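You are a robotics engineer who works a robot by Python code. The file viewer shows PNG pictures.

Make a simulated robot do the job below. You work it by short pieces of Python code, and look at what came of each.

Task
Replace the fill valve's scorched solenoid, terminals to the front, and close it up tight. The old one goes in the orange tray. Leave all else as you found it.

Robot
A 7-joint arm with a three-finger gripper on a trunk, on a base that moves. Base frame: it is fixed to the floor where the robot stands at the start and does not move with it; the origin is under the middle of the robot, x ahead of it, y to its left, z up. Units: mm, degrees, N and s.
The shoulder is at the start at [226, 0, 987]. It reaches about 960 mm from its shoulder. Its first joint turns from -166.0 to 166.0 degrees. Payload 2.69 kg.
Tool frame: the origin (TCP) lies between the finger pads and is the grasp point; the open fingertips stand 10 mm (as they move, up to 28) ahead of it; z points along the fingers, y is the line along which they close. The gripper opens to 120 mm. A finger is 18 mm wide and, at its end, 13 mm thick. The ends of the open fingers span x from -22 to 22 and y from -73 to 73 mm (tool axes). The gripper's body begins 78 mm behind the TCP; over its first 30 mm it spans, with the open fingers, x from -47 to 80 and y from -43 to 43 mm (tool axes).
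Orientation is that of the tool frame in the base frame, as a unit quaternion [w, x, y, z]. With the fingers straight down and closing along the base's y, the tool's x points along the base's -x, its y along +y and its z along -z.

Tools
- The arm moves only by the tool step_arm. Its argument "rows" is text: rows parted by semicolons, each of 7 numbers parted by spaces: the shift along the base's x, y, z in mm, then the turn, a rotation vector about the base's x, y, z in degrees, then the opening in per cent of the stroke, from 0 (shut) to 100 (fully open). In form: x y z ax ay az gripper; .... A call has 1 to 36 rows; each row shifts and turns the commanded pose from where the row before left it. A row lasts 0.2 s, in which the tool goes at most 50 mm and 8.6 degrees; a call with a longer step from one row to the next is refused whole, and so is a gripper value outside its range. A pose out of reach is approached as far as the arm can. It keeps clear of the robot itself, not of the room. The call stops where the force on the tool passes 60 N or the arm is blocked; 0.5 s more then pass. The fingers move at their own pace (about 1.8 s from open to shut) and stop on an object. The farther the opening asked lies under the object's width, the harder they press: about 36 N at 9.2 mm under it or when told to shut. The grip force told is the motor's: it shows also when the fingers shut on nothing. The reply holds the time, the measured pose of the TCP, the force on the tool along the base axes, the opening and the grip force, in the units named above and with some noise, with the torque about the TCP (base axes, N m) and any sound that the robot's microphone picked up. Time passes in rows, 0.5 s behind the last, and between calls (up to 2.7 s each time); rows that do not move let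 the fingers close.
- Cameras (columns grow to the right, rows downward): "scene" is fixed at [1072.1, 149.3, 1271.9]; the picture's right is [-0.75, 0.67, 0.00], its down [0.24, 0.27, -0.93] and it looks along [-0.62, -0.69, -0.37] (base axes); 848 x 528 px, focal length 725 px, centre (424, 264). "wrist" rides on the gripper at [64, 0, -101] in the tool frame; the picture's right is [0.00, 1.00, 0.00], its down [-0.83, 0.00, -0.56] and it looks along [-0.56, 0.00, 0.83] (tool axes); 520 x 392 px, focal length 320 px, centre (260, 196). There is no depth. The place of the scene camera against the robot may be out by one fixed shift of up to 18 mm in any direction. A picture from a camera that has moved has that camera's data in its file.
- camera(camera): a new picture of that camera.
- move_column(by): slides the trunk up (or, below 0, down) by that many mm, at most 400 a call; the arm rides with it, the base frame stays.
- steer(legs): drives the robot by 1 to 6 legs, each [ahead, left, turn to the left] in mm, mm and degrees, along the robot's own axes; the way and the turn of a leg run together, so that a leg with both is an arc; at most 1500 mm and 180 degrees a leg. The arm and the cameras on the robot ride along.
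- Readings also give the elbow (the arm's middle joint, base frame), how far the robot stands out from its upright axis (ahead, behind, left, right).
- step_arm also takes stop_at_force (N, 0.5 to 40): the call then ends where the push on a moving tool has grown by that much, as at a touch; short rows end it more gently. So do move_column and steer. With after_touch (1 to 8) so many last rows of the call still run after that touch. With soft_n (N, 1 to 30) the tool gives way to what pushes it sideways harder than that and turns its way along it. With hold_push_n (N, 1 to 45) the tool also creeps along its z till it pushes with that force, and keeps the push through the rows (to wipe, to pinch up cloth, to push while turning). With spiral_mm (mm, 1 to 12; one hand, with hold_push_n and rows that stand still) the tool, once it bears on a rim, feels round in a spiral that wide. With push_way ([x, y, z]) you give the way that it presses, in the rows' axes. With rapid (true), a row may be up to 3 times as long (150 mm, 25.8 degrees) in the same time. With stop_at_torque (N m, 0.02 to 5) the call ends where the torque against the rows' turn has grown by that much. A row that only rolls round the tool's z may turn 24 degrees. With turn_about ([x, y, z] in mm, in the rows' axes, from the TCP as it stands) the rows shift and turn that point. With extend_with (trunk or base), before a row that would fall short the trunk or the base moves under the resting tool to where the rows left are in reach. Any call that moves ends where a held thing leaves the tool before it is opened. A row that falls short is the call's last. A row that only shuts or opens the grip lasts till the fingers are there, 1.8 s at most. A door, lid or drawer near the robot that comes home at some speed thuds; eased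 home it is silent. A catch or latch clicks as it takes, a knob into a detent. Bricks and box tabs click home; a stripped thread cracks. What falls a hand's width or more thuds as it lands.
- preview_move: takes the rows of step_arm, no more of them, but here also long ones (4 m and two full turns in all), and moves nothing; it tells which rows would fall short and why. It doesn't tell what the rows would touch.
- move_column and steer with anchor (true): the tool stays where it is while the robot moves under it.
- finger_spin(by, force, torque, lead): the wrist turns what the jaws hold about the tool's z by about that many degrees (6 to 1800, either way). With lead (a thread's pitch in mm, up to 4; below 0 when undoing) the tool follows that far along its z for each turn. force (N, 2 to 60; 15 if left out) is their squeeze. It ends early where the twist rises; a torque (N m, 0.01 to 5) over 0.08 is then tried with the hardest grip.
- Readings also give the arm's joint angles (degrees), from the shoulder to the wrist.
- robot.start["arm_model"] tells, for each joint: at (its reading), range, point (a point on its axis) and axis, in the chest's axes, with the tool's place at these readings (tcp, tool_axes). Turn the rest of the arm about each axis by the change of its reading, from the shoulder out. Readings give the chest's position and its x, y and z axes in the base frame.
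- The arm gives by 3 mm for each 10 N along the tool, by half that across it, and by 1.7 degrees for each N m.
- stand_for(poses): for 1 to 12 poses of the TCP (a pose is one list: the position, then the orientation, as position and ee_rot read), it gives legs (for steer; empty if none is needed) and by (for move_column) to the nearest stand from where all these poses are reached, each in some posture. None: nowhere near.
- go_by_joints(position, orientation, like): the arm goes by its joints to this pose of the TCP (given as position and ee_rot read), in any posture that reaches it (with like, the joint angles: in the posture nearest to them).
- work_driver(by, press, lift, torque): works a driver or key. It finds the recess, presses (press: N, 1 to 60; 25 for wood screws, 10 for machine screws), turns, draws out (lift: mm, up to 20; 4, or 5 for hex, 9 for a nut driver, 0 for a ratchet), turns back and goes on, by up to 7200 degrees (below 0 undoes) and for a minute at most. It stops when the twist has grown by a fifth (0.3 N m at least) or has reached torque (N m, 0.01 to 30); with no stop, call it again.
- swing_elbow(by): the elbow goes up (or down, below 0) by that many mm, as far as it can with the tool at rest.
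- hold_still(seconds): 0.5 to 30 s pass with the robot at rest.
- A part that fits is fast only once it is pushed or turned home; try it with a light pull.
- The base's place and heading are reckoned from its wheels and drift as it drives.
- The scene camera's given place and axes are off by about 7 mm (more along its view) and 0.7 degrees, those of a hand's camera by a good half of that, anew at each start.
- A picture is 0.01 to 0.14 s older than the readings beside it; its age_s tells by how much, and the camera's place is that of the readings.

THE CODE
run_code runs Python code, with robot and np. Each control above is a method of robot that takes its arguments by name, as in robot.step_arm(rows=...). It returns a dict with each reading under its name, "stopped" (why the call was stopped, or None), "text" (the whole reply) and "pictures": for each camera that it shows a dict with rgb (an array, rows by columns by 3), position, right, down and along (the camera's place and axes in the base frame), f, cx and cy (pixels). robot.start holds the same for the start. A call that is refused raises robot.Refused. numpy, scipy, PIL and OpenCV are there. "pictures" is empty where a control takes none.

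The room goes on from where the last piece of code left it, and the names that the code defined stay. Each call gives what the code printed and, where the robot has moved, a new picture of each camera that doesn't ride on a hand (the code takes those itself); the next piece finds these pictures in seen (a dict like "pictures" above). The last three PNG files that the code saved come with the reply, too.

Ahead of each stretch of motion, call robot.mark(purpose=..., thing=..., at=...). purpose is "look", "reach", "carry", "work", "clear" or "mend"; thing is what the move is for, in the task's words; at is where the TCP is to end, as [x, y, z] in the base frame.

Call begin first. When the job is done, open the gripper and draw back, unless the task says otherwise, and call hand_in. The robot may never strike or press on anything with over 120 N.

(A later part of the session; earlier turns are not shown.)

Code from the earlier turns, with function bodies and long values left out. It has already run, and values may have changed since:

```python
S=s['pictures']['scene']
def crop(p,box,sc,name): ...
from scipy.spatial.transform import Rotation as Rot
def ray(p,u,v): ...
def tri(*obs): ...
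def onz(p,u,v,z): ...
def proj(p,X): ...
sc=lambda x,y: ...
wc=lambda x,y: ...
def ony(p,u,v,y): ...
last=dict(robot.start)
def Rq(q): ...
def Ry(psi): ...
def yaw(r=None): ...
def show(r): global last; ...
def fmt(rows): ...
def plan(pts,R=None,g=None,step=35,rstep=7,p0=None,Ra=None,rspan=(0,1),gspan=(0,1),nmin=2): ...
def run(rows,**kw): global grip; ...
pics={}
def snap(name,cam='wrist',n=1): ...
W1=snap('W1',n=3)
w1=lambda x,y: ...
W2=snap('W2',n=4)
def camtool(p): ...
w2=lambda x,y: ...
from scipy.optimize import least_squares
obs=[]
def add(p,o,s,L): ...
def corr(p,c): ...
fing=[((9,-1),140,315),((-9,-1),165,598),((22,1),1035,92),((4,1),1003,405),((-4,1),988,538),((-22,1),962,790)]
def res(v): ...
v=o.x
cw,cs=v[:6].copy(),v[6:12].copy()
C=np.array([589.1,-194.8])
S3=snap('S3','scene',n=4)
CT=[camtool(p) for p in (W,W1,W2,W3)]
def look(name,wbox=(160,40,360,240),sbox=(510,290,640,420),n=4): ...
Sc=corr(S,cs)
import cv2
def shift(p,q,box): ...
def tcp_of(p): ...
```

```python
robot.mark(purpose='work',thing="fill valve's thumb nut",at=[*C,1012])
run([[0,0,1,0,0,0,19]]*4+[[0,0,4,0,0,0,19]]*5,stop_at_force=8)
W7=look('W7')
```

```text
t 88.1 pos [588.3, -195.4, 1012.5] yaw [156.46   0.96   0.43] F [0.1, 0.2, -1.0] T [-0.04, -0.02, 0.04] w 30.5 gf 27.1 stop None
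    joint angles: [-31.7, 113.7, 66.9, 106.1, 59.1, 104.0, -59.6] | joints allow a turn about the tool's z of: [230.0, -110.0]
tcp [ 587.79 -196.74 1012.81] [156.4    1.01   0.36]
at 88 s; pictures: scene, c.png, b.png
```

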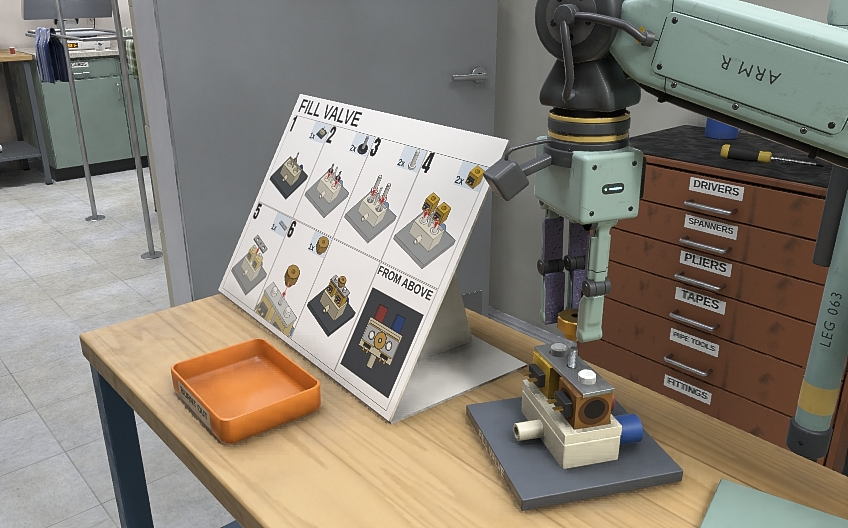

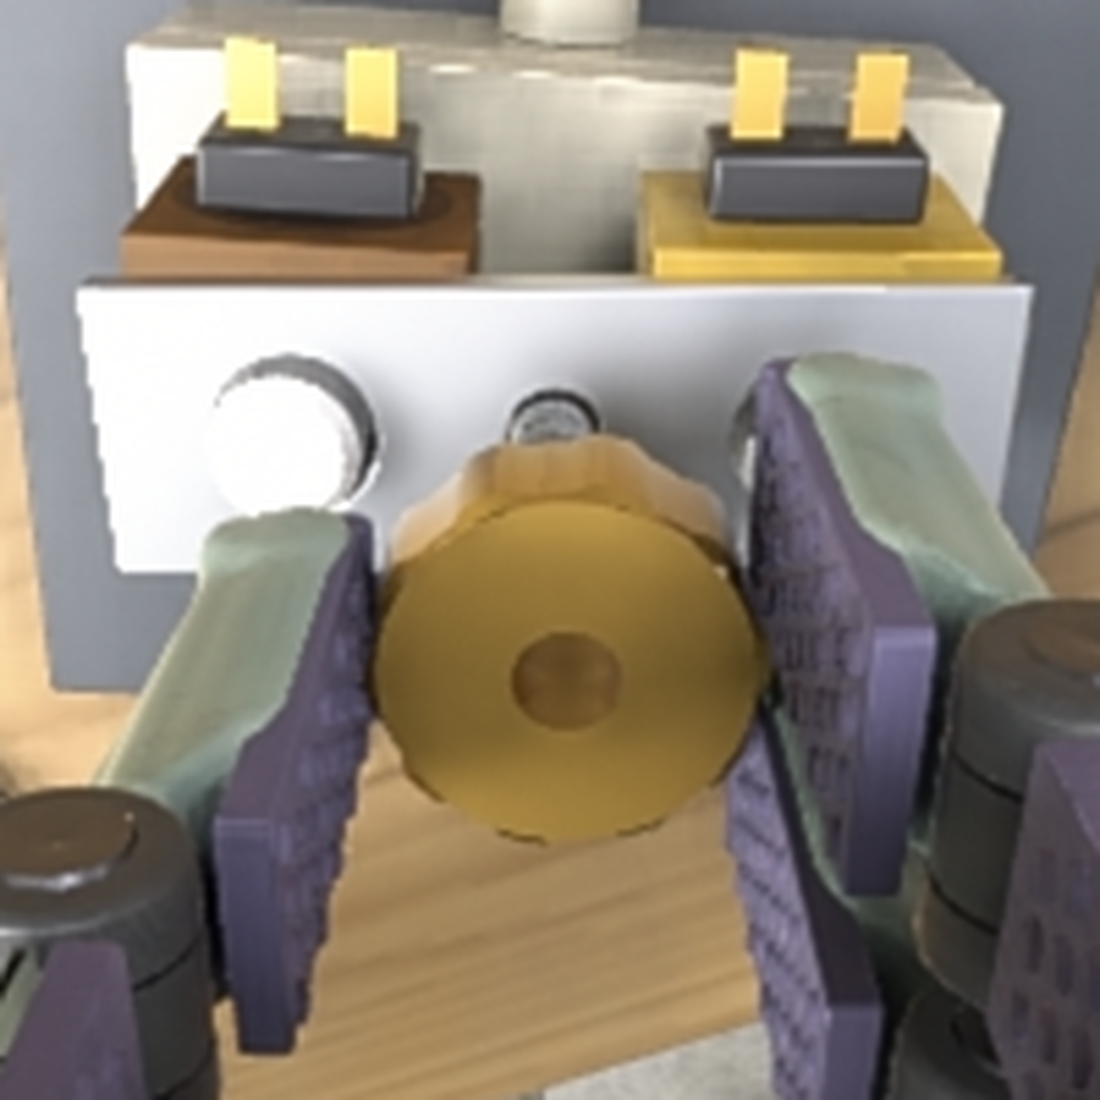

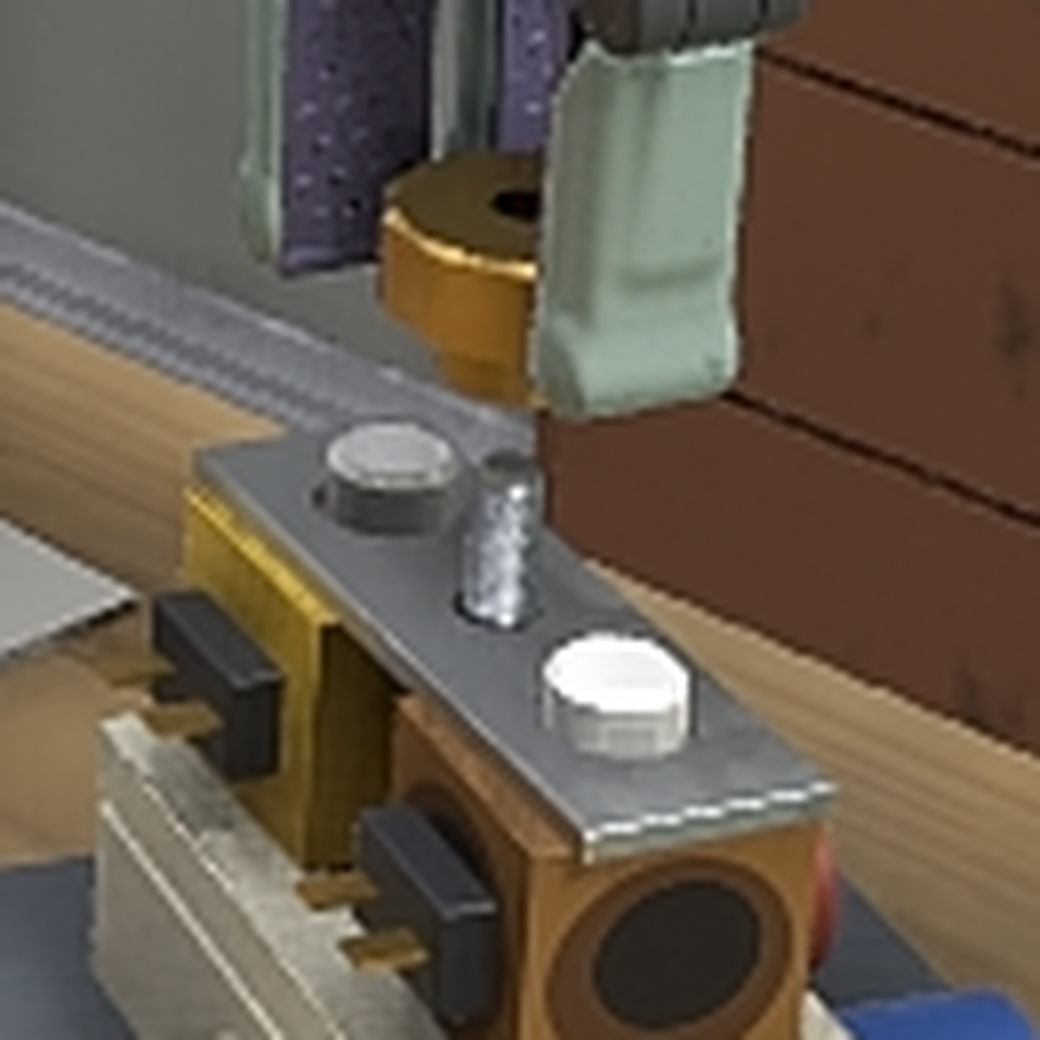

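```python
N=np.array([600,-12.])
robot.mark(purpose='carry',thing="fill valve's thumb nut",at=[*N,902])
run(plan([[593,-130,1016],[599,-35,975],[*N,913]],step=32))
run([[0,0,-2,0,0,0,19]]*9,stop_at_force=3)
W8=look('W8',wbox=(0,0,520,392),sbox=None)
```

```text
t 90.5 pos [599.2, -10.5, 910.7] yaw [156.46   0.96   0.43] F [-0.1, -0.1, -0.9] T [0.0, 0.01, 0.02] w 30.5 gf 26.9 stop None
    joint angles: [-62.4, 103.9, 71.5, 122.4, 67.5, 98.4, -40.2] | joints allow a turn about the tool's z of: [210.0, -140.0]
t 92.1 pos [599.2, -10.2, 903.6] yaw [156.46   0.96   0.43] F [-0.7, 0.4, 0.4] T [-0.01, -0.04, -0.03] w 30.5 gf 26.8 stop stopped in row 5: the force on the tool changed by as much as was asked; the commanded pose now lies on the row's line, as far along as the tool got
    joint angles: [-62.5, 103.5, 72.2, 122.7, 68.2, 97.9, -40.2] | joints allow a turn about the tool's z of: [210.0, -140.0] | stopped in row 5: the force on the tool changed by as much as was asked; the commanded pose now lies on the row's line, as far along as the tool got
tcp [599.42 -10.06 904.14] [156.48   1.02   0.4 ]
at 92 s; pictures: scene, c.png
```

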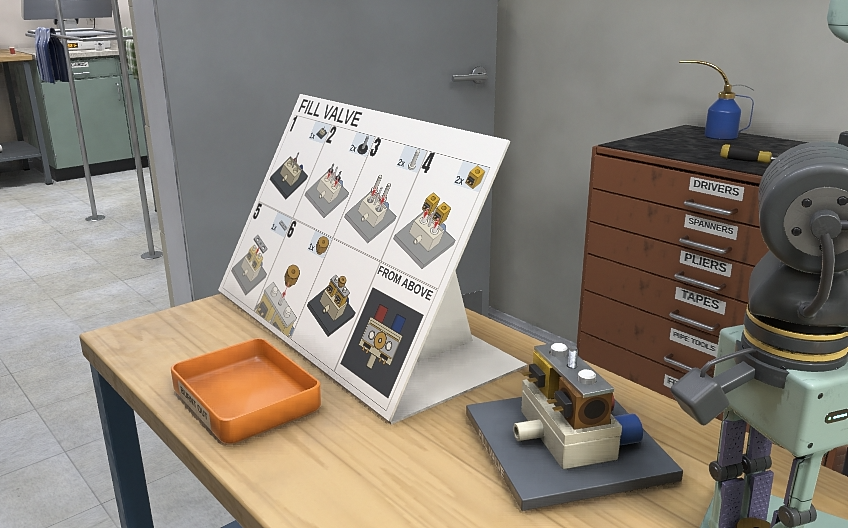

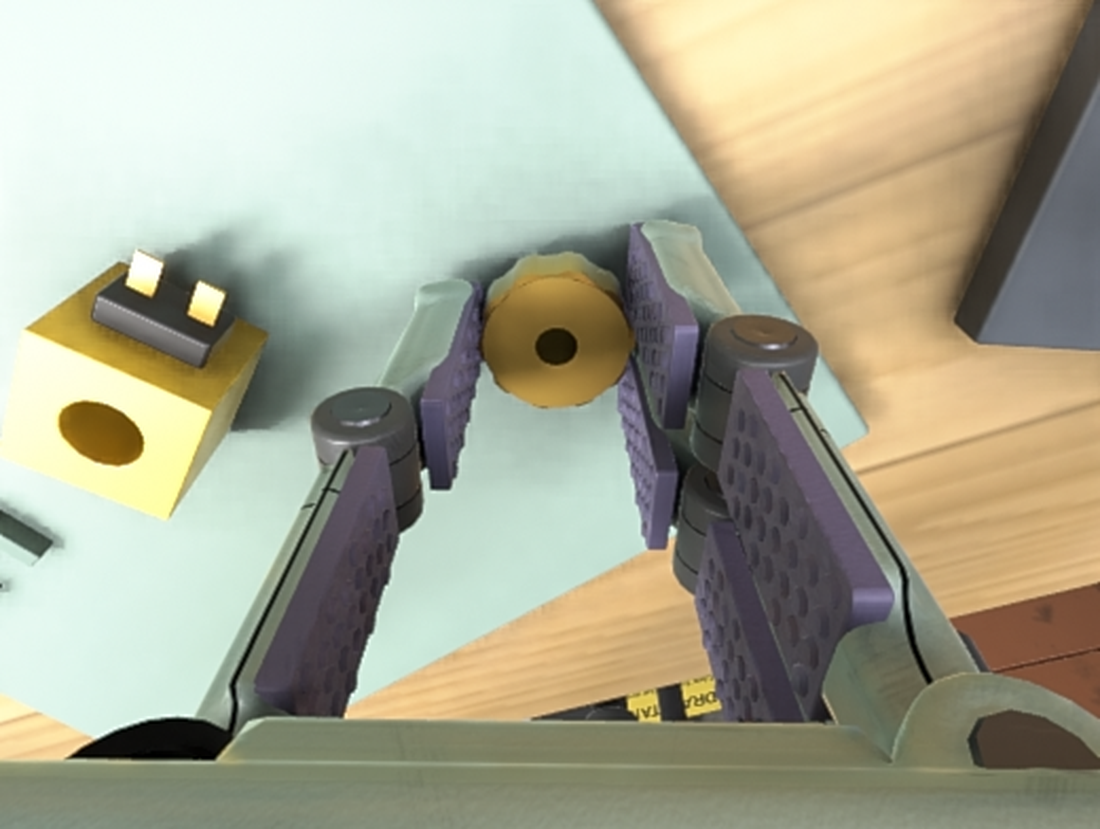

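```python
NUT=W8['tcp'].copy();RN=Rq(W8['q'])
P=pics
add(P['W3'],(160,40),5,[('n',0,0,510,608)])
add(P['W4'],(160,40),5.5,[('n1',0,0,554,675),('b',-1,1,335,798)])
add(P['W5'],(160,40),5.5,[('n2',0,0,560,668),('b',1,-1,62,148),('b',-1,-1,1043,98)])
add(P['W6'],(160,40),5.5,[('n2',0,0,567,679),('b',1,-1,93,98),('b',-1,-1,1067,170)])
add(P['W7'],(160,40),5.5,[('b',1,-1,126,44),('b',-1,-1,1005,103),('p',1,1,52,690)])
t2,R2=tcp_of(W2)
def res(v):
    cw,cs=v[:6],v[6:12];x,y,th=v[12:15];D=dict(s=v[15:18],b=v[18:21],p=v[21:24],t=[v[24],0,v[25]],n=[0,0,v[26]],n1=[0,0,v[26]+2.5],n2=[0,0,v[26]+5.1])
    a=np.array([np.cos(np.radians(th)),np.sin(np.radians(th))]);b=np.array([-a[1],a[0]]);r=[]
    for p,k,sa,sb,u,vv in obs:
        X=np.r_[np.array([x,y])+sa*D[k][0]*a+sb*D[k][1]*b+(v[28]*b if k=='p' else 0),D[k][2]]
        r+=list((proj(corr(p,cs if p is S else cw),X)-[u,vv])/0.5)
    for (fx,sy),u,vv in fing:
        X=t2+R2.apply([fx,sy*W2['w']/2,v[27]])
        r+=list((proj(corr(W2,cw),X)-[190+u/8,95+vv/8])/1.5)
    return np.r_[r,cw[:3]/2.5,cw[3:]/.3,cs[:3]/8,cs[3:]/.5,(v[27]-27.5)/1]
o=least_squares(res,v);v=o.x
print(v.round(2));print(np.sqrt(np.diag(np.linalg.inv(o.jac.T@o.jac))).round(2));print(o.fun.round(1))
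cw,cs=v[:6].copy(),v[6:12].copy();Sc=corr(S,cs)
W7=corr(P['W7'],cw);W8=corr(P['W8'],cw);W1c=corr(W1,cw)
z55=lambda p,x,y:(p,160+x/5.5,40+y/5.5)
full=lambda p,x,y:(p,x*520/1100,y*520/1100)
s8=lambda x,y:(Sc,510+x/8,290+y/8)
print('strap',[onz(*z55(W7,*q),v[17]) for q in [(77,289),(1034,287),(116,573)]],[onz(*s8(*q),v[17]) for q in [(586,843),(193,456),(836,787)]])
print('tube',tri(z55(W7,283,447),s8(617,668)))
print('spare',tri(full(W8,102,432),(W1c,245+40.5,250+46.3)),[tri(full(W8,*a),(W1c,245+b[0]/10,250+b[1]/10)) for a,b in [((24,330),(243,486)),((213,410),(363,347)),((167,519),(571,428))]])
```

```text
[  -0.86    0.2    -3.06   -0.22    0.09   -0.24    2.67    6.84    9.24    0.64   -0.34    0.02  588.68 -196.3    63.33   45.77   14.71  946.08
   47.62   26.69  909.83   73.87   74.02  872.81   26.61  952.25  964.84   27.97    0.49]
[0.19 0.6  0.9  0.06 0.05 0.06 2.41 2.73 1.98 0.21 0.2  0.16 0.08 0.07 0.08 0.12 0.1  1.08 0.12 0.1  1.09 0.22 0.23 1.14 0.27 1.15 1.05 0.92 0.21]
[-1.1  1.1 -1.5  0.2  0.9  0.5 -0.6  0.3 -0.6 -0.1  1.  -0.8  0.8  0.1 -1.1 -0.1 -0.6  0.8  0.7  1.3  0.7  1.9  1.6  0.2  0.7  0.5 -0.3  1.7 -0.6
  1.3 -0.  -0.2  1.7  1.  -0.7  0.2  0.9 -0.1  0.2 -1.9  1.3 -0.6  2.4 -1.3  1.1 -1.9 -0.3 -2.1  0.8 -0.8  0.4 -1.1 -0.5 -2.2  1.3 -0.4  1.4  0.5
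 -1.4 -1.7  0.2 -0.5 -0.   0.4 -0.5 -1.  -0.6  0.1  0.5  0.1  0.4 -0.   0.5 -1.   0.7 -0.1 -0.2  2.8  0.3  0.9 -5.   2.6  1.1  1.7 -0.1  0.8  0.6
  1.3 -1.   1.9 -1.3  1.5  2.1 -3.  -0.1 -1.6  0.9 -2.  -2.1  0.3 -3.3  0.1 -1.1 -2.2 -0.3  0.3 -0.3  0.6 -0.6  0.1 -0.9  0.3 -0.9 -0.2 -1.1  0.4
 -0.3  0.1 -1.2 -0.7  0.3 -0.8  0.3  0.9  1.2  1.3 -0.7  0.   0.5]
strap [array([ 619.7, -160.8,  946.1]), array([ 584. , -245. ,  946.1]), array([ 592.5, -148.7,  946.1])] [array([ 621.7, -159.1,  946.1]), array([ 585.7, -243. ,  946.1]), array([ 592.9, -148.5,  946.1])]
tube (array([ 599.5, -172.9,  952.3]), [0.5, 0.5])
spare (array([623.5,  75.6, 902.3]), [1.8, 1.8]) [(array([646.1,  70.6, 902.6]), [1.2, 1.2]), (array([619.3,  51.8, 902.1]), [1.2, 1.2]), (array([600. ,  80.2, 901.6]), [1.4, 1.4])]
at 92 s; pictures: none, as the robot has not moved
```

```python
C=np.array([588.6,-196.3]);TH=63.35
A=np.array([np.cos(np.radians(TH)),np.sin(np.radians(TH))]);B=np.array([-A[1],A[0]])
robot.mark(purpose='clear',thing="fill valve's thumb nut",at=[599,-12,945])
run([[0,0,0,0,0,0,36]])
robot.mark(purpose='reach',thing="fill valve's retaining strap",at=[*C,961])
run(plan([[599.4,-11,940],[596,-70,995],[590,-170,1000],[*C,982]],Ry(157),g=86,step=32,gspan=(0.2,0.8),rspan=(0.15,1)))
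W9=look('W9',wbox=(100,20,420,240),sbox=(490,290,660,440))
```

```text
t 92.6 pos [599.2, -10.2, 903.6] yaw [156.46   0.96   0.43] F [-0.1, -1.2, -0.3] T [0.0, -0.03, 0.0] w 42.8 gf 0.1 stop None
    mean force: [0.23, 0.13, 0.04] | joint angles: [-62.5, 103.5, 72.2, 122.7, 68.2, 97.9, -40.2] | joints allow a turn about the tool's z of: [210.0, -140.0]
t 95.3 pos [588.9, -195.7, 983.6] yaw [156.68   0.11   0.02] F [-0.3, 0.8, -0.2] T [-0.02, -0.03, 0.02] w 103.2 gf 0.1 stop None
    joint angles: [-33.8, 115.0, 70.7, 109.8, 59.7, 98.1, -59.2] | joints allow a turn about the tool's z of: [240.0, -110.0]
tcp [ 588.79 -196.63  982.55] [156.71   0.13   0.04]
at 95 s; pictures: scene, c.png, b.png
```

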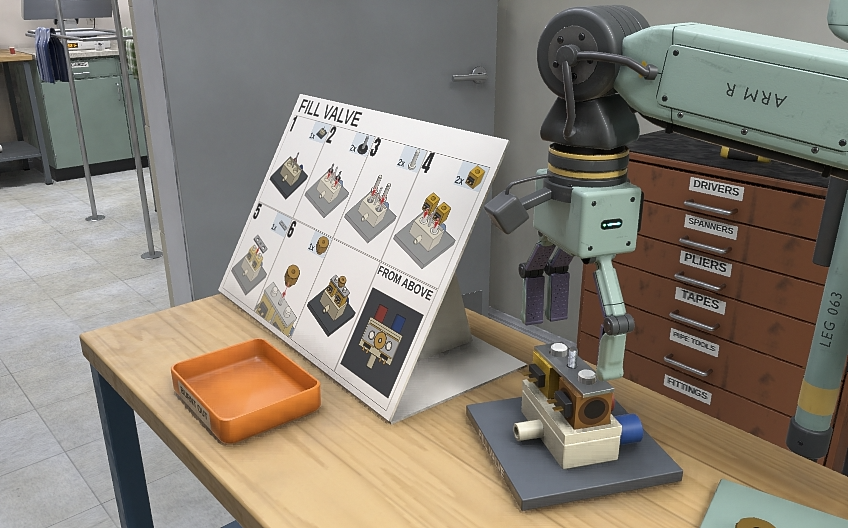

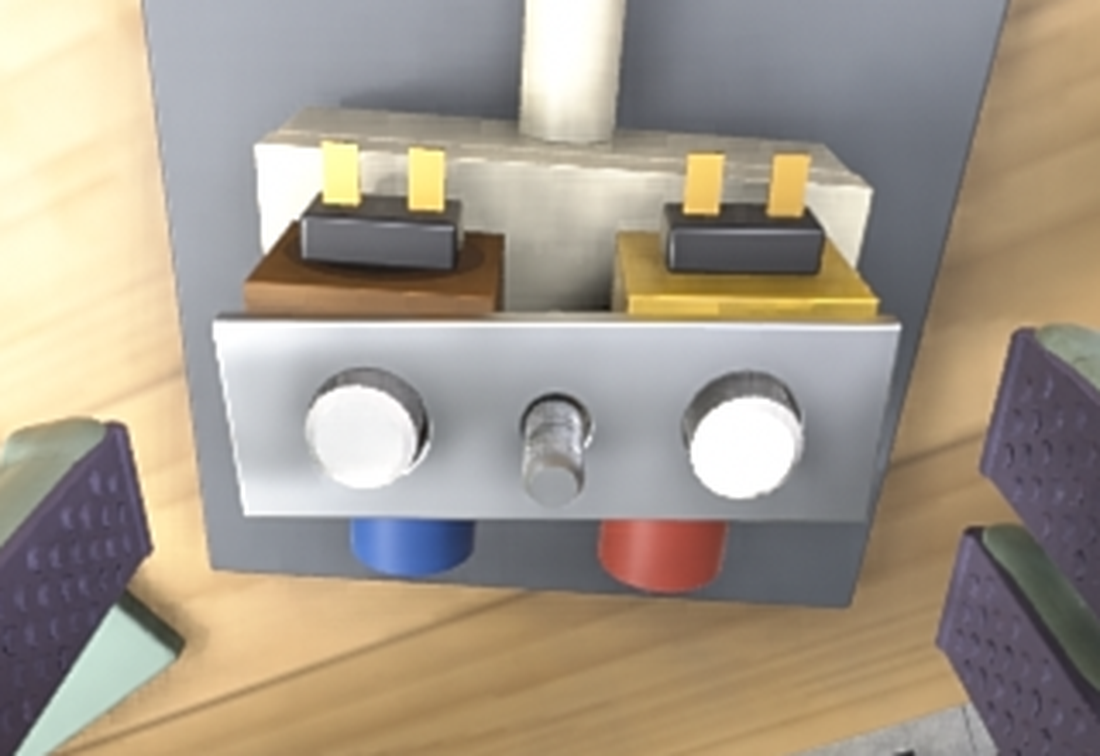

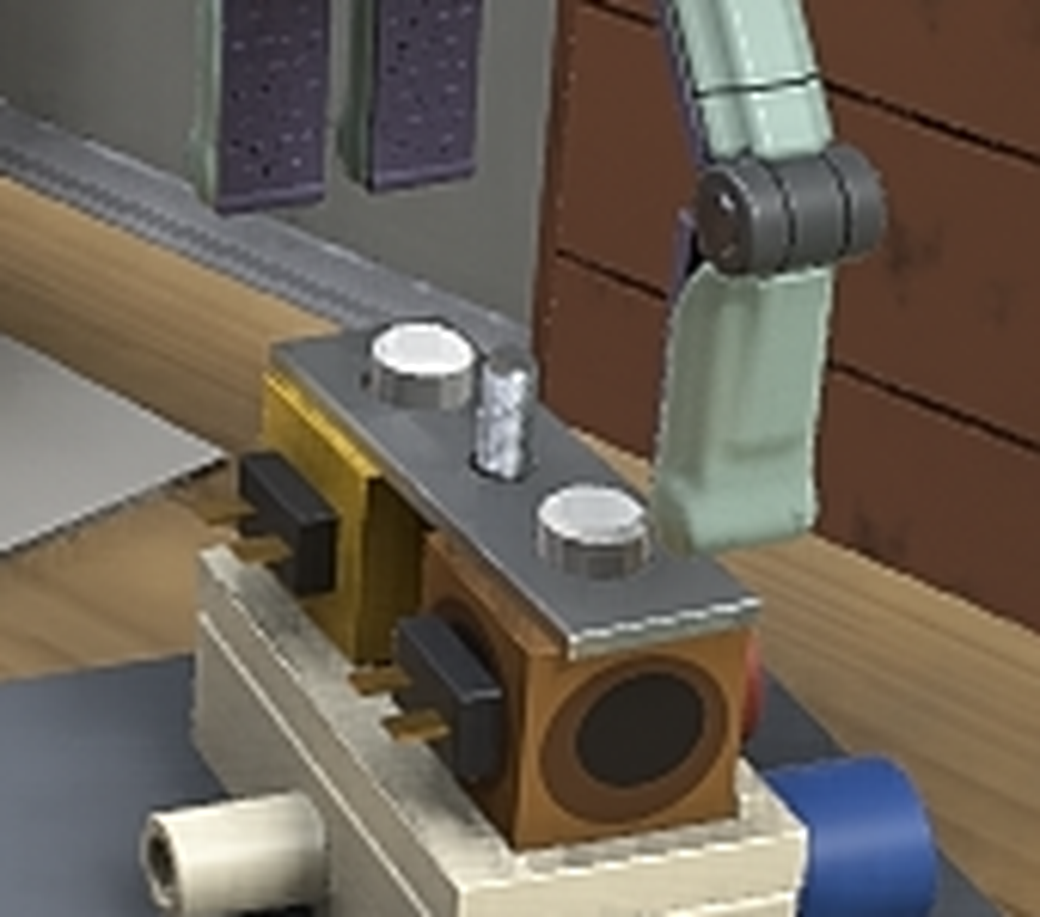

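```python
def cp(p,box,x,y,wid=1100):
    s=wid/(box[2]-box[0]);return (p,box[0]+x/s,box[1]+y/s)
bx=(100,20,420,240)
q=np.array([onz(*cp(W9,bx,*a),946.1) for a in [(214,322),(900,325),(868,521),(243,516)]]);print(q,q.mean(0))
print('coil corners',[onz(*cp(W9,bx,*a),943.1) for a in [(245,281),(497,291),(629,296),(879,299)]])
print('tubes',onz(*cp(W9,bx,363,437),952.3),onz(*cp(W9,bx,745,447),952.3),'stud',tri(cp(W9,bx,553,477),s8(510,467)))
SC=q.mean(0)[:2]
run(plan([[*SC,961.3]],Ry(156.8),step=8))
run([[0,0,0,0,0,0,73.5]]*2)
W10=look('W10',wbox=(100,60,420,280),sbox=(490,290,660,440))
```

```text
[[ 620.4 -161.8  946.1]
 [ 585.3 -244.4  946.1]
 [ 557.9 -233.5  946.1]
 [ 593.9 -149.9  946.1]] [ 589.375 -197.4    946.1  ]
coil corners [array([ 622.9, -167.3,  943.1]), array([ 609. , -197.1,  943.1]), array([ 601.6, -212.9,  943.1]), array([ 588.5, -243.1,  943.1])]
tubes [ 600.6 -174.2  952.3] [ 579.5 -220.6  952.3] stud (array([ 589.6, -196.6,  963.5]), [1.2, 1.2])
t 96.3 pos [589.4, -196.9, 962.1] yaw [157.27   0.22   0.05] F [0.4, 0.1, -0.8] T [0.01, 0.0, 0.0] w 103.2 gf 0.0 stop None
    joint angles: [-33.8, 113.8, 72.7, 111.4, 61.3, 96.1, -60.1] | joints allow a turn about the tool's z of: [240.0, -110.0]
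t 97.3 pos [589.5, -196.6, 962.2] yaw [157.27   0.22   0.05] F [0.2, 2.0, 0.8] T [0.03, 0.02, 0.0] w 91.8 gf 12.7 stop None
    mean force: [0.31, 0.86, 0.3] | joint angles: [-33.8, 113.8, 72.8, 111.4, 61.3, 96.2, -60.1] | joints allow a turn about the tool's z of: [240.0, -110.0]
tcp [ 590.07 -198.19  963.39] [157.29   0.16   0.06]
at 97 s; pictures: scene, c.png, b.png
```

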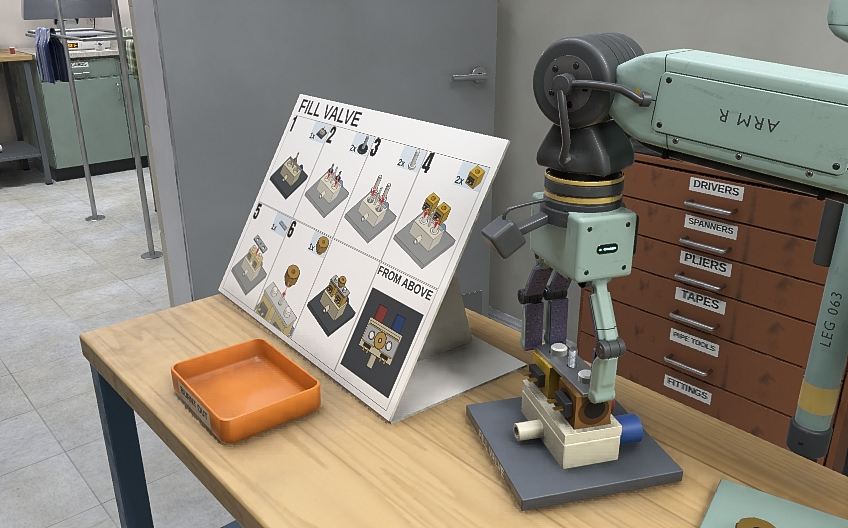

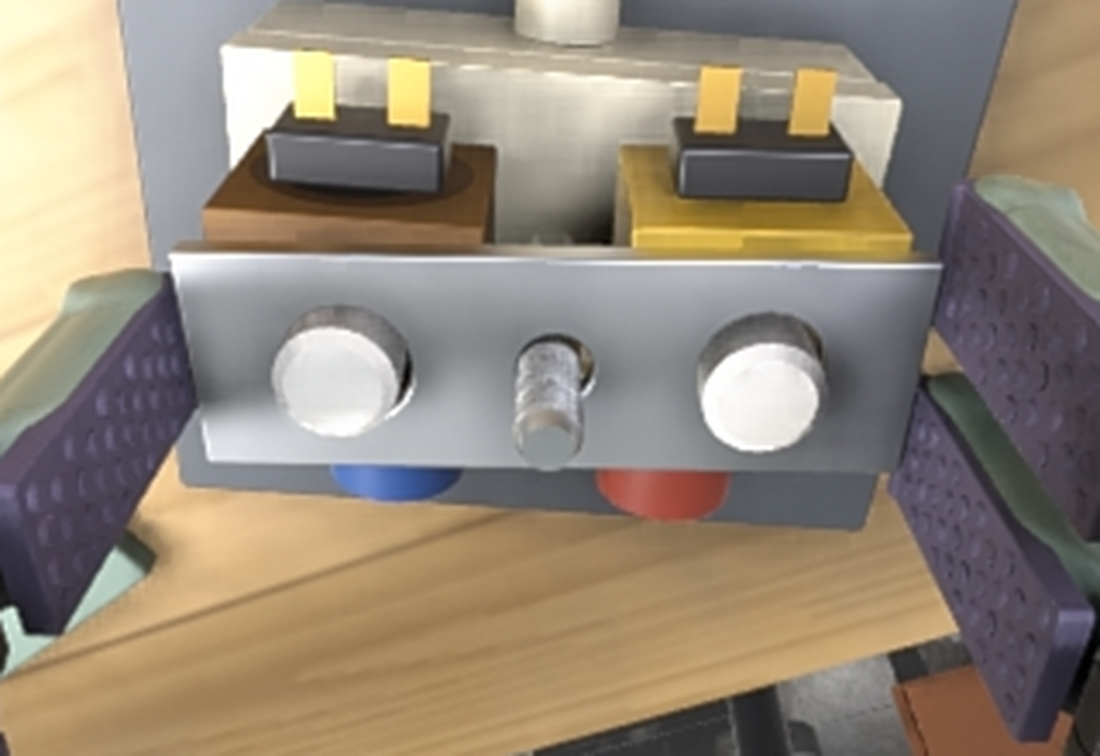

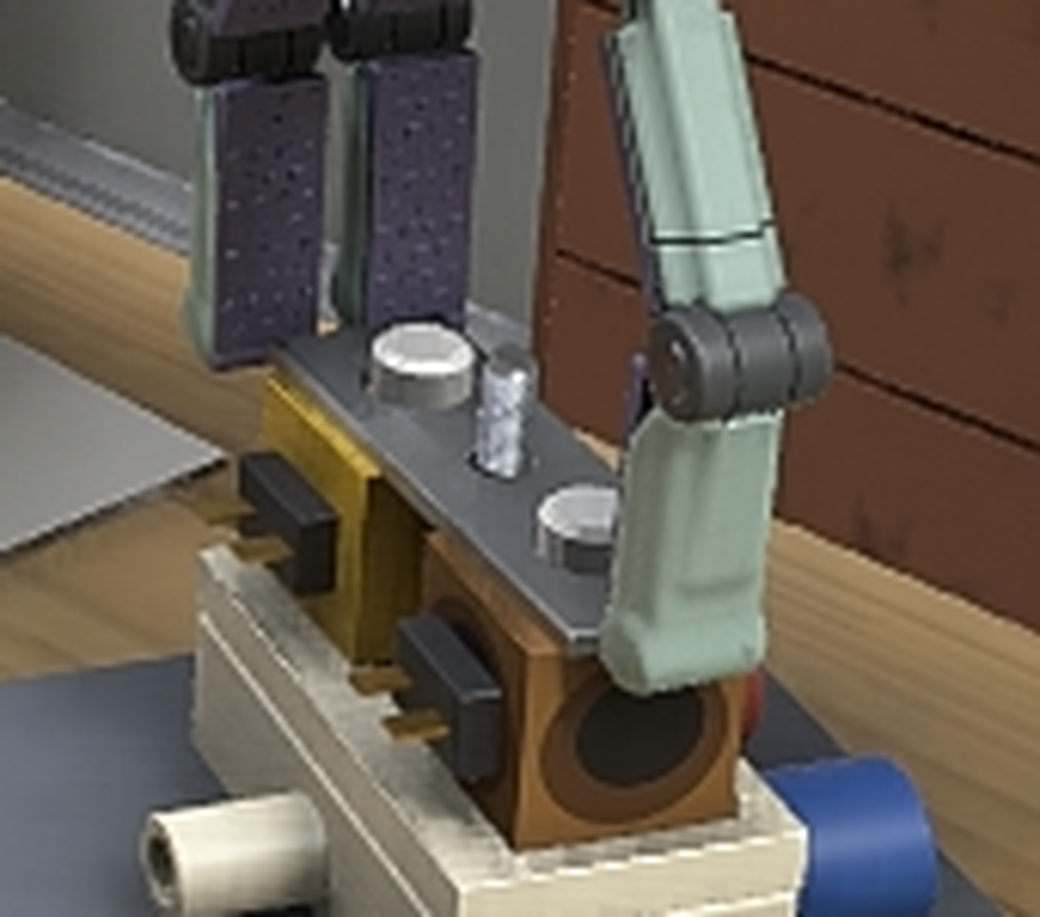

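```python
STRAP_G=np.array([589.6,-197.5,962.5])
robot.mark(purpose='carry',thing="fill valve's retaining strap",at=[603,176,893])
run([[0.22,0.45,1,0,0,0,73.5]]+[[0,0,3,0,0,0,73.5]]*3+[[0,0,5,0,0,0,73.5]]*4,stop_at_force=6)
W11=look('W11',wbox=(100,60,420,280),sbox=(490,290,660,440))
for z in (870,874): print([onz(W1c,245+x/10,250+y/10,z) for x,y in [(597,648),(797,540),(817,562),(708,735),(903,632),(928,655)]])
print([onz(W1c,245+x/10,250+y/10,866) for x,y in [(593,620),(797,518),(704,707),(903,610)]])
print([onz(*full(W8,*a),866) for a in [(53,543),(0,509)]])
```

```text
t 99.3 pos [589.1, -196.1, 993.3] yaw [157.27   0.13  -0.09] F [-0.1, 0.1, -0.9] T [0.02, 0.03, -0.02] w 91.8 gf 13.2 stop None
    joint angles: [-33.7, 115.8, 70.2, 108.5, 58.8, 98.7, -59.1] | joints allow a turn about the tool's z of: [240.0, -110.0]
tcp [ 590.02 -197.64  992.54] [157.35   0.23   0.01]
[array([628.6, 173.5, 870. ]), array([589.6, 161.5, 870. ]), array([588.6, 168.2, 870. ]), array([620.5, 203.9, 870. ]), array([582. , 191.6, 870. ]), array([580.2, 199.2, 870. ])]
[array([626.9, 168. , 874. ]), array([588.4, 156.2, 874. ]), array([587.4, 162.8, 874. ]), array([619., 198., 874.]), array([580.9, 185.9, 874. ]), array([579.2, 193.5, 874. ])]
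[array([628.1, 171.6, 866. ]), array([588.9, 161.5, 866. ]), array([619.9, 202. , 866. ]), array([581.2, 191.7, 866. ])]
[array([585.5, 154.2, 866. ]), array([601.5, 157.4, 866. ])]
at 99 s; pictures: scene, c.png, b.png
```

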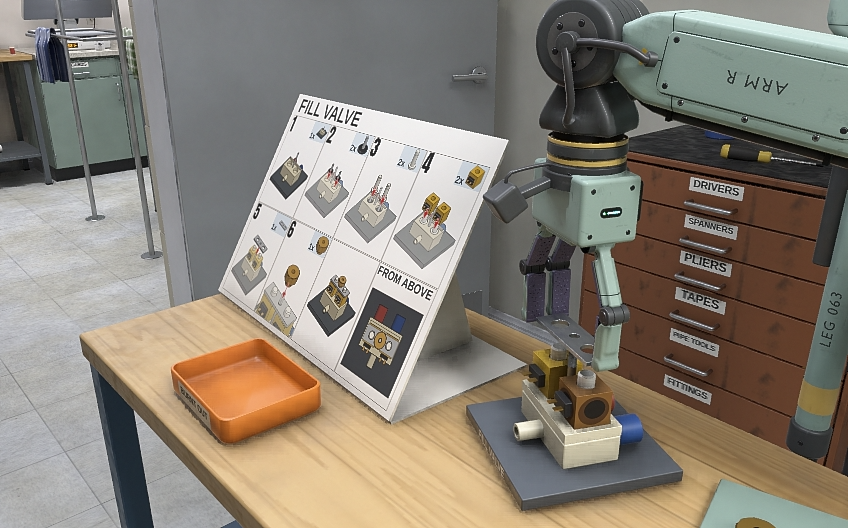

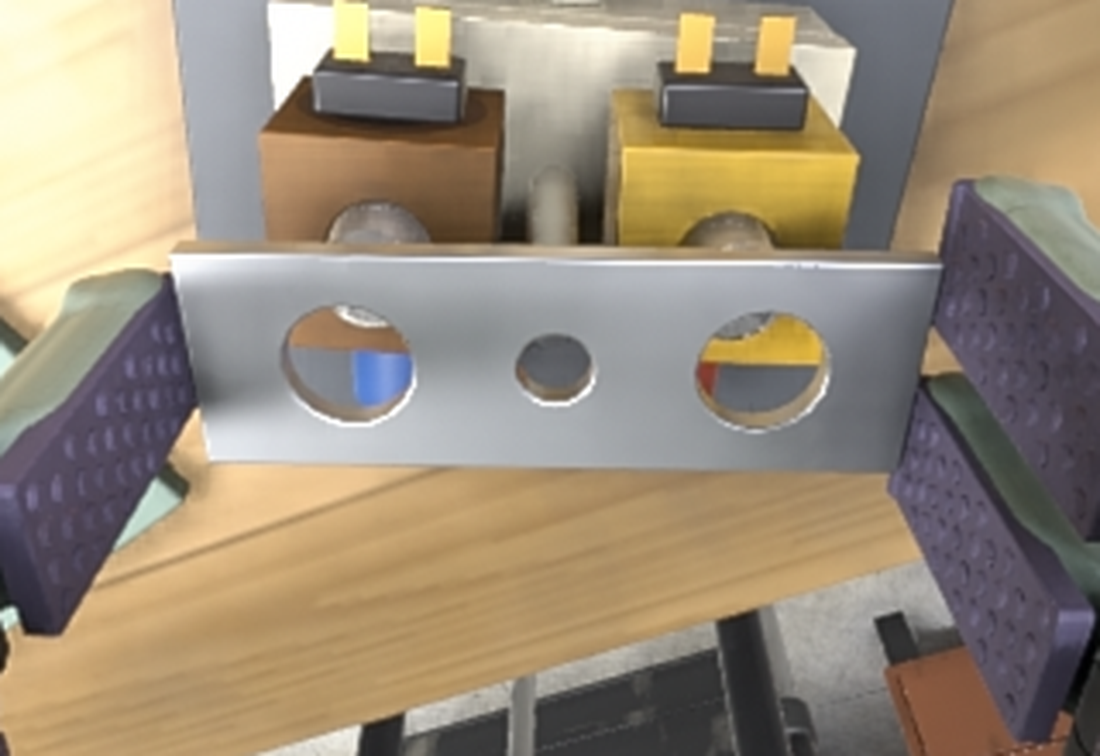

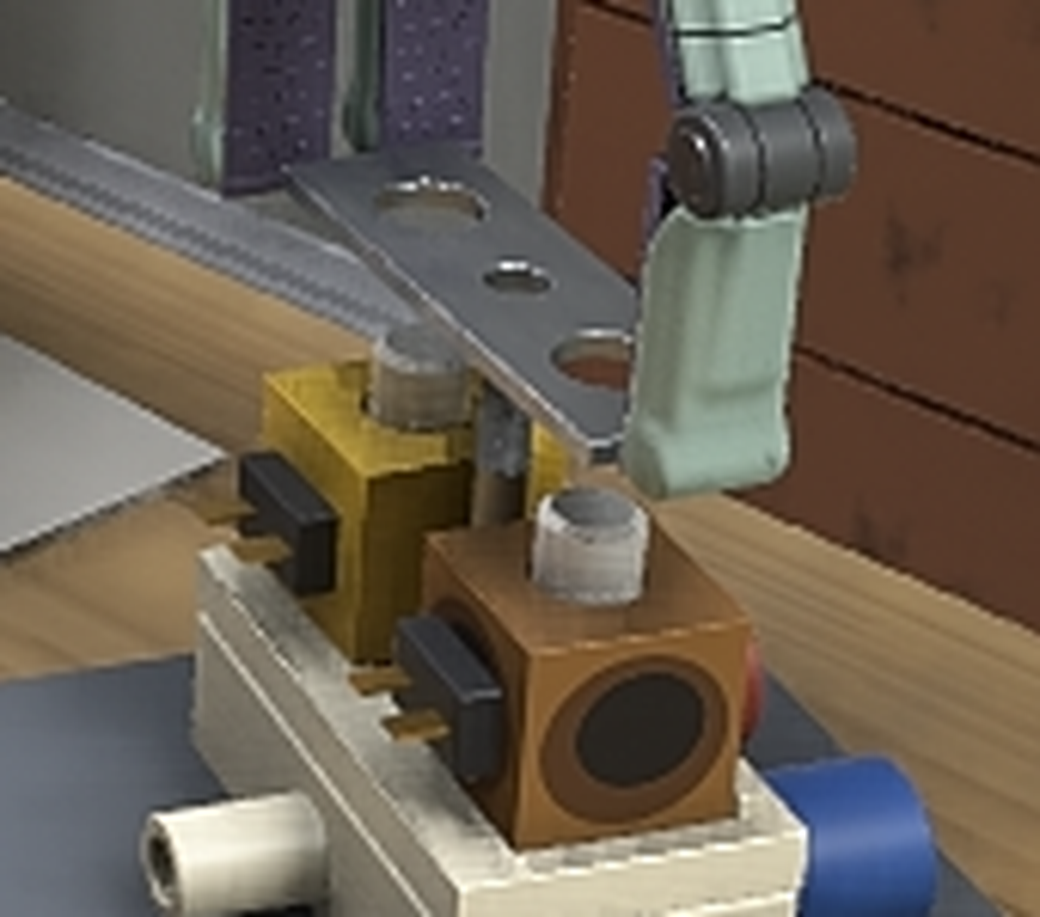

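```python
rows=plan([[594,-80,998],[600,120,975],[602,178,925]],Ry(195.5),step=35,rspan=(0.05,0.9))
print(robot.preview_move(rows=fmt(rows))['text'])
run(rows)
W12=look('W12',wbox=(0,0,520,392),sbox=(490,290,660,440))
```

```text
every row is in reach
t 102.8 pos [600.9, 179.1, 924.5] yaw [-164.71   -0.23    0.03] F [0.3, 0.4, -0.4] T [0.02, -0.01, -0.02] w 91.8 gf 12.9 stop None
    joint angles: [-86.1, 105.9, 73.1, 114.4, 68.6, 97.9, -47.4] | joints allow a turn about the tool's z of: [220.0, -40.0]
tcp [602.03 177.8  925.99] [-164.65   -0.37    0.08]
at 103 s; pictures: scene, c.png, b.png
```

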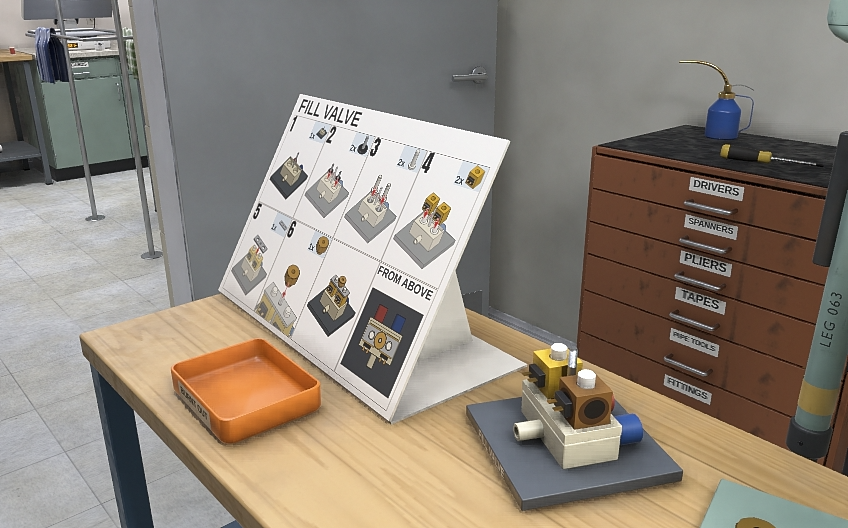

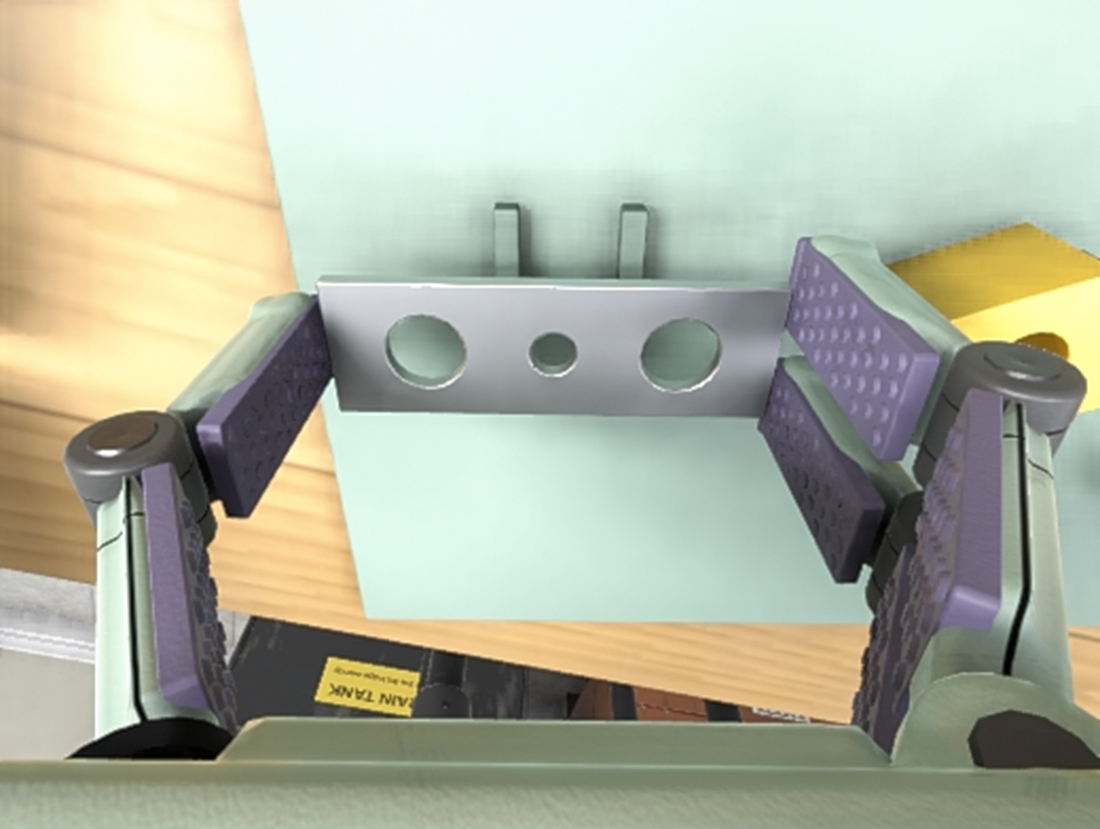

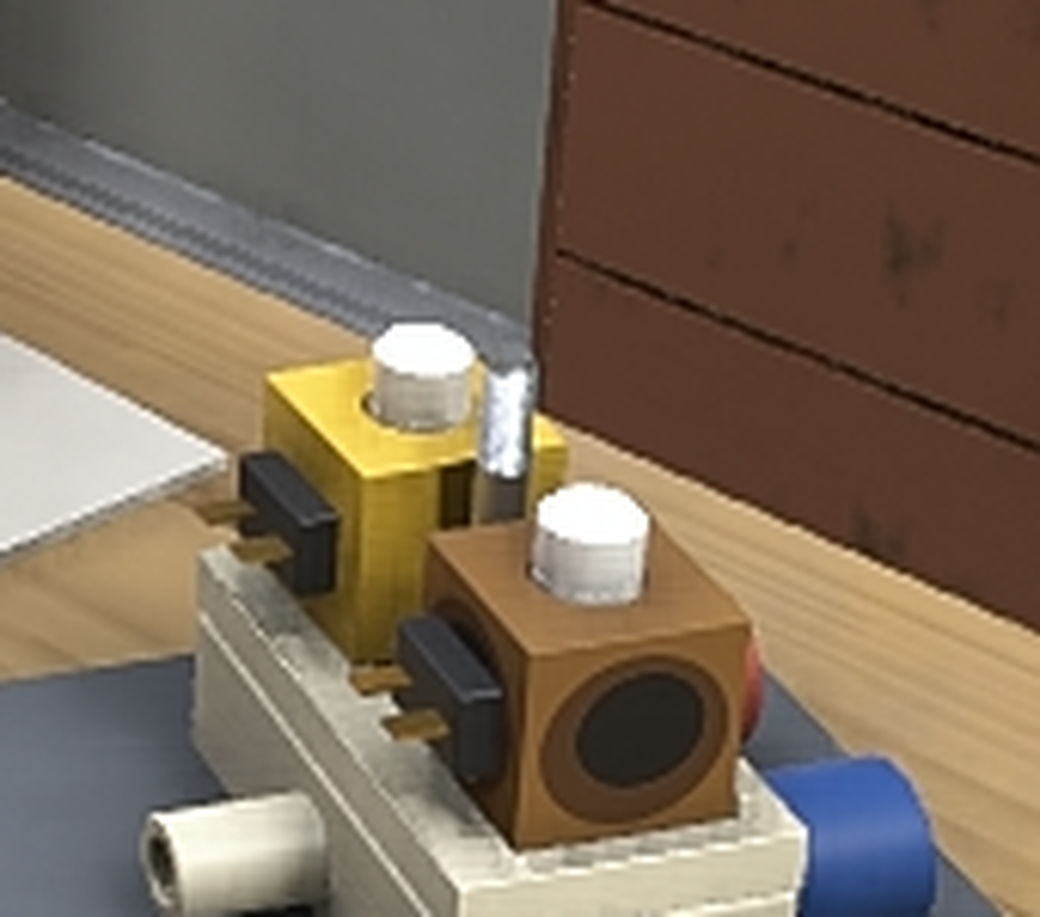

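```python
e=np.array([onz(*full(W12,*a),872) for a in [(507,210),(635,211)]]);print(e)
print(tri(full(W12,648,211),(W1c,245+59.7,250+64.8)))
RC=e.mean(0)[:2]-20*np.array([np.cos(np.radians(15)),np.sin(np.radians(15))]);print(RC)
assert np.linalg.norm(RC-[602,178])<8
robot.mark(purpose='carry',thing="fill valve's retaining strap",at=[*RC,892])
run(plan([[*RC,899]],step=12))
run([[0,0,-1.2,0,0,0,73.5]]*12,stop_at_force=2.5)
W13=look('W13',wbox=(0,0,520,392),sbox=None)
```

```text
[[615.6 192.5 872. ]
 [623.6 163.7 872. ]]
(array([625.6, 162.3, 878. ]), [0.4, 0.4])
[600.28148347 172.9236191 ]
t 103.8 pos [600.2, 175.1, 899.1] yaw [-164.83   -0.34    0.05] F [-0.1, 0.0, -0.9] T [0.01, -0.03, 0.0] w 91.8 gf 13.3 stop None
    joint angles: [-86.3, 104.3, 75.6, 117.0, 70.9, 95.6, -48.8] | joints allow a turn about the tool's z of: [220.0, -60.0]
t 105.2 pos [600.4, 175.5, 896.2] yaw [-164.83   -0.21    0.14] F [-1.1, 0.4, 0.1] T [0.0, -0.03, -0.02] w 91.8 gf 12.8 stop stopped in row 5: the force on the tool changed by as much as was asked; the commanded pose now lies on the row's line, as far along as the tool got
    joint angles: [-86.3, 104.1, 76.0, 117.2, 71.2, 95.4, -48.8] | joints allow a turn about the tool's z of: [220.0, -60.0] | stopped in row 5: the force on the tool changed by as much as was asked; the commanded pose now lies on the row's line, as far along as the tool got
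tcp [600.31 172.32 896.33] [-164.81   -0.33    0.05]
at 105 s; pictures: scene, c.png
```

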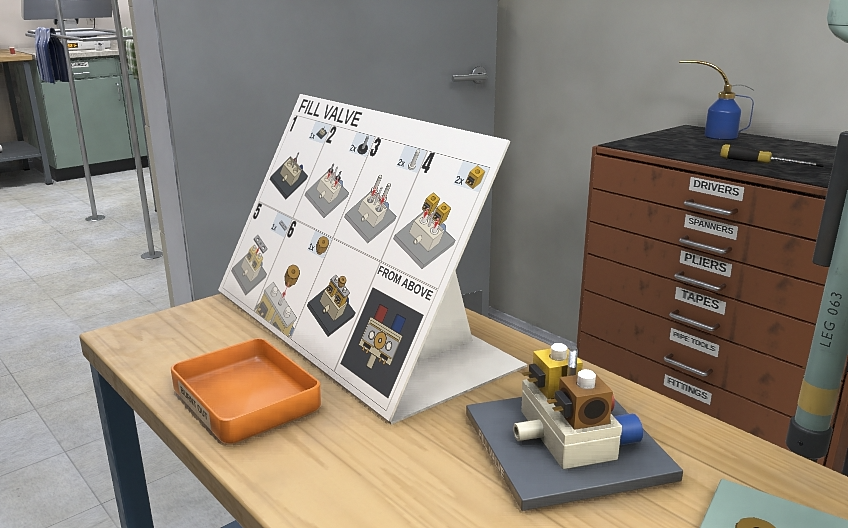

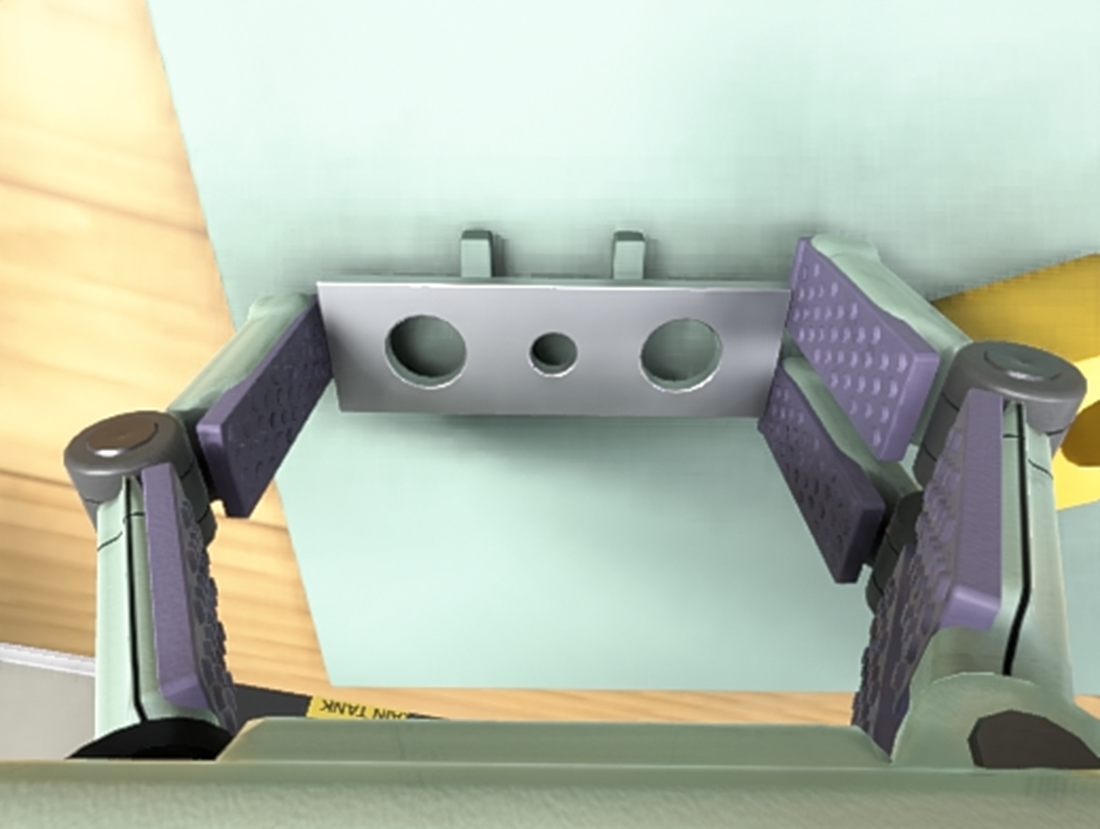

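```python
STRAP_R=np.array([600.35,173.0,896.3]);RS=Rq(W13['q'])
print(last['elbow'],last['trunk travel left (down, up)'],last['chest position'])
sb=(490,290,660,440);s6=lambda x,y:cp(Sc,sb,x,y,1040)
q=np.array([onz(*s6(*a),943.1) for a in [(427,537),(528,656),(752,627)]]);print('old top',q,(q[0]+q[2])/2)
b2=(100,60,420,280)
print('block top',tri(cp(W10,b2,268,131),s6(472,697)),tri(cp(W10,b2,443,143),s6(399,623)))
print('coil top',tri(cp(W10,b2,203,208),s6(528,656)),tri(cp(W10,b2,487,222),s6(427,537)))
print('terminal',tri(cp(W10,b2,293,52),s6(394,733)))
print('tray rim',[onz(Sc,*q,890) for q in [(170,366),(261,337),(323,383),(219,419)]],onz(Sc,226,444,863))
print('board',onz(Sc,390,423,863),ony(Sc,510,141,-322))
p=np.array(last['position'])
for T in ([768,-445,921],[773,-465,921]):
    d=np.array(T)-[600,-173,1020]
    print(robot.preview_move(rows=fmt([[0,0,100,0,0,0,40],[0,-346,24,0,0,-130,40],[d[0],-60,0,0,0,25,40],[0,d[1]+60,-50,0,0,0,40],[0,0,d[2]+50,0,0,0,40]]))['text'])
```

```text
[284.4, 344.3, 1087.3] [-565.0, 48.0] [126.2, -0.0, 989.1]
old top [[ 609.  -193.6  943.1]
 [ 624.2 -164.   943.1]
 [ 595.1 -148.3  943.1]] [ 602.05 -170.95  943.1 ]
block top (array([ 624.6, -173.9,  931.8]), [1.3, 1.3]) (array([ 615.5, -193.5,  931.4]), [0.8, 0.8])
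coil top (array([ 622. , -166. ,  941.1]), [0.4, 0.4]) (array([ 607.1, -196.2,  940.9]), [1.0, 1.0])
terminal (array([ 631.6, -180.4,  926.2]), [0.4, 0.4])
tray rim [array([ 820.3, -538.8,  890. ]), array([ 714.3, -535.4,  890. ]), array([ 719.5, -402.1,  890. ]), array([ 828.3, -411.3,  890. ])] [ 825.6 -408.4  863. ]
board [ 688.6 -333.6  863. ] [ 542.7 -322.  1123.5]
would fall short: row 4 (row 4: the arm is stretched; short by 12.0 mm and 0.0 degrees; another posture of the arm reaches the last pose; with extend_with the robot looks for a place from which the rows are in reach)
would fall short: row 4, 5 (row 4: the arm is stretched; short by 44.0 mm and 0.0 degrees; no clear posture reaches the last pose from here; it does with the base 100.0 mm ahead and 0.0 to the left; it does with the tool turned by [0.0, -30.0, 0.0] degrees about the base axes; with extend_with the robot looks for a place from which the rows are in reach)
at 105 s; pictures: scene
```

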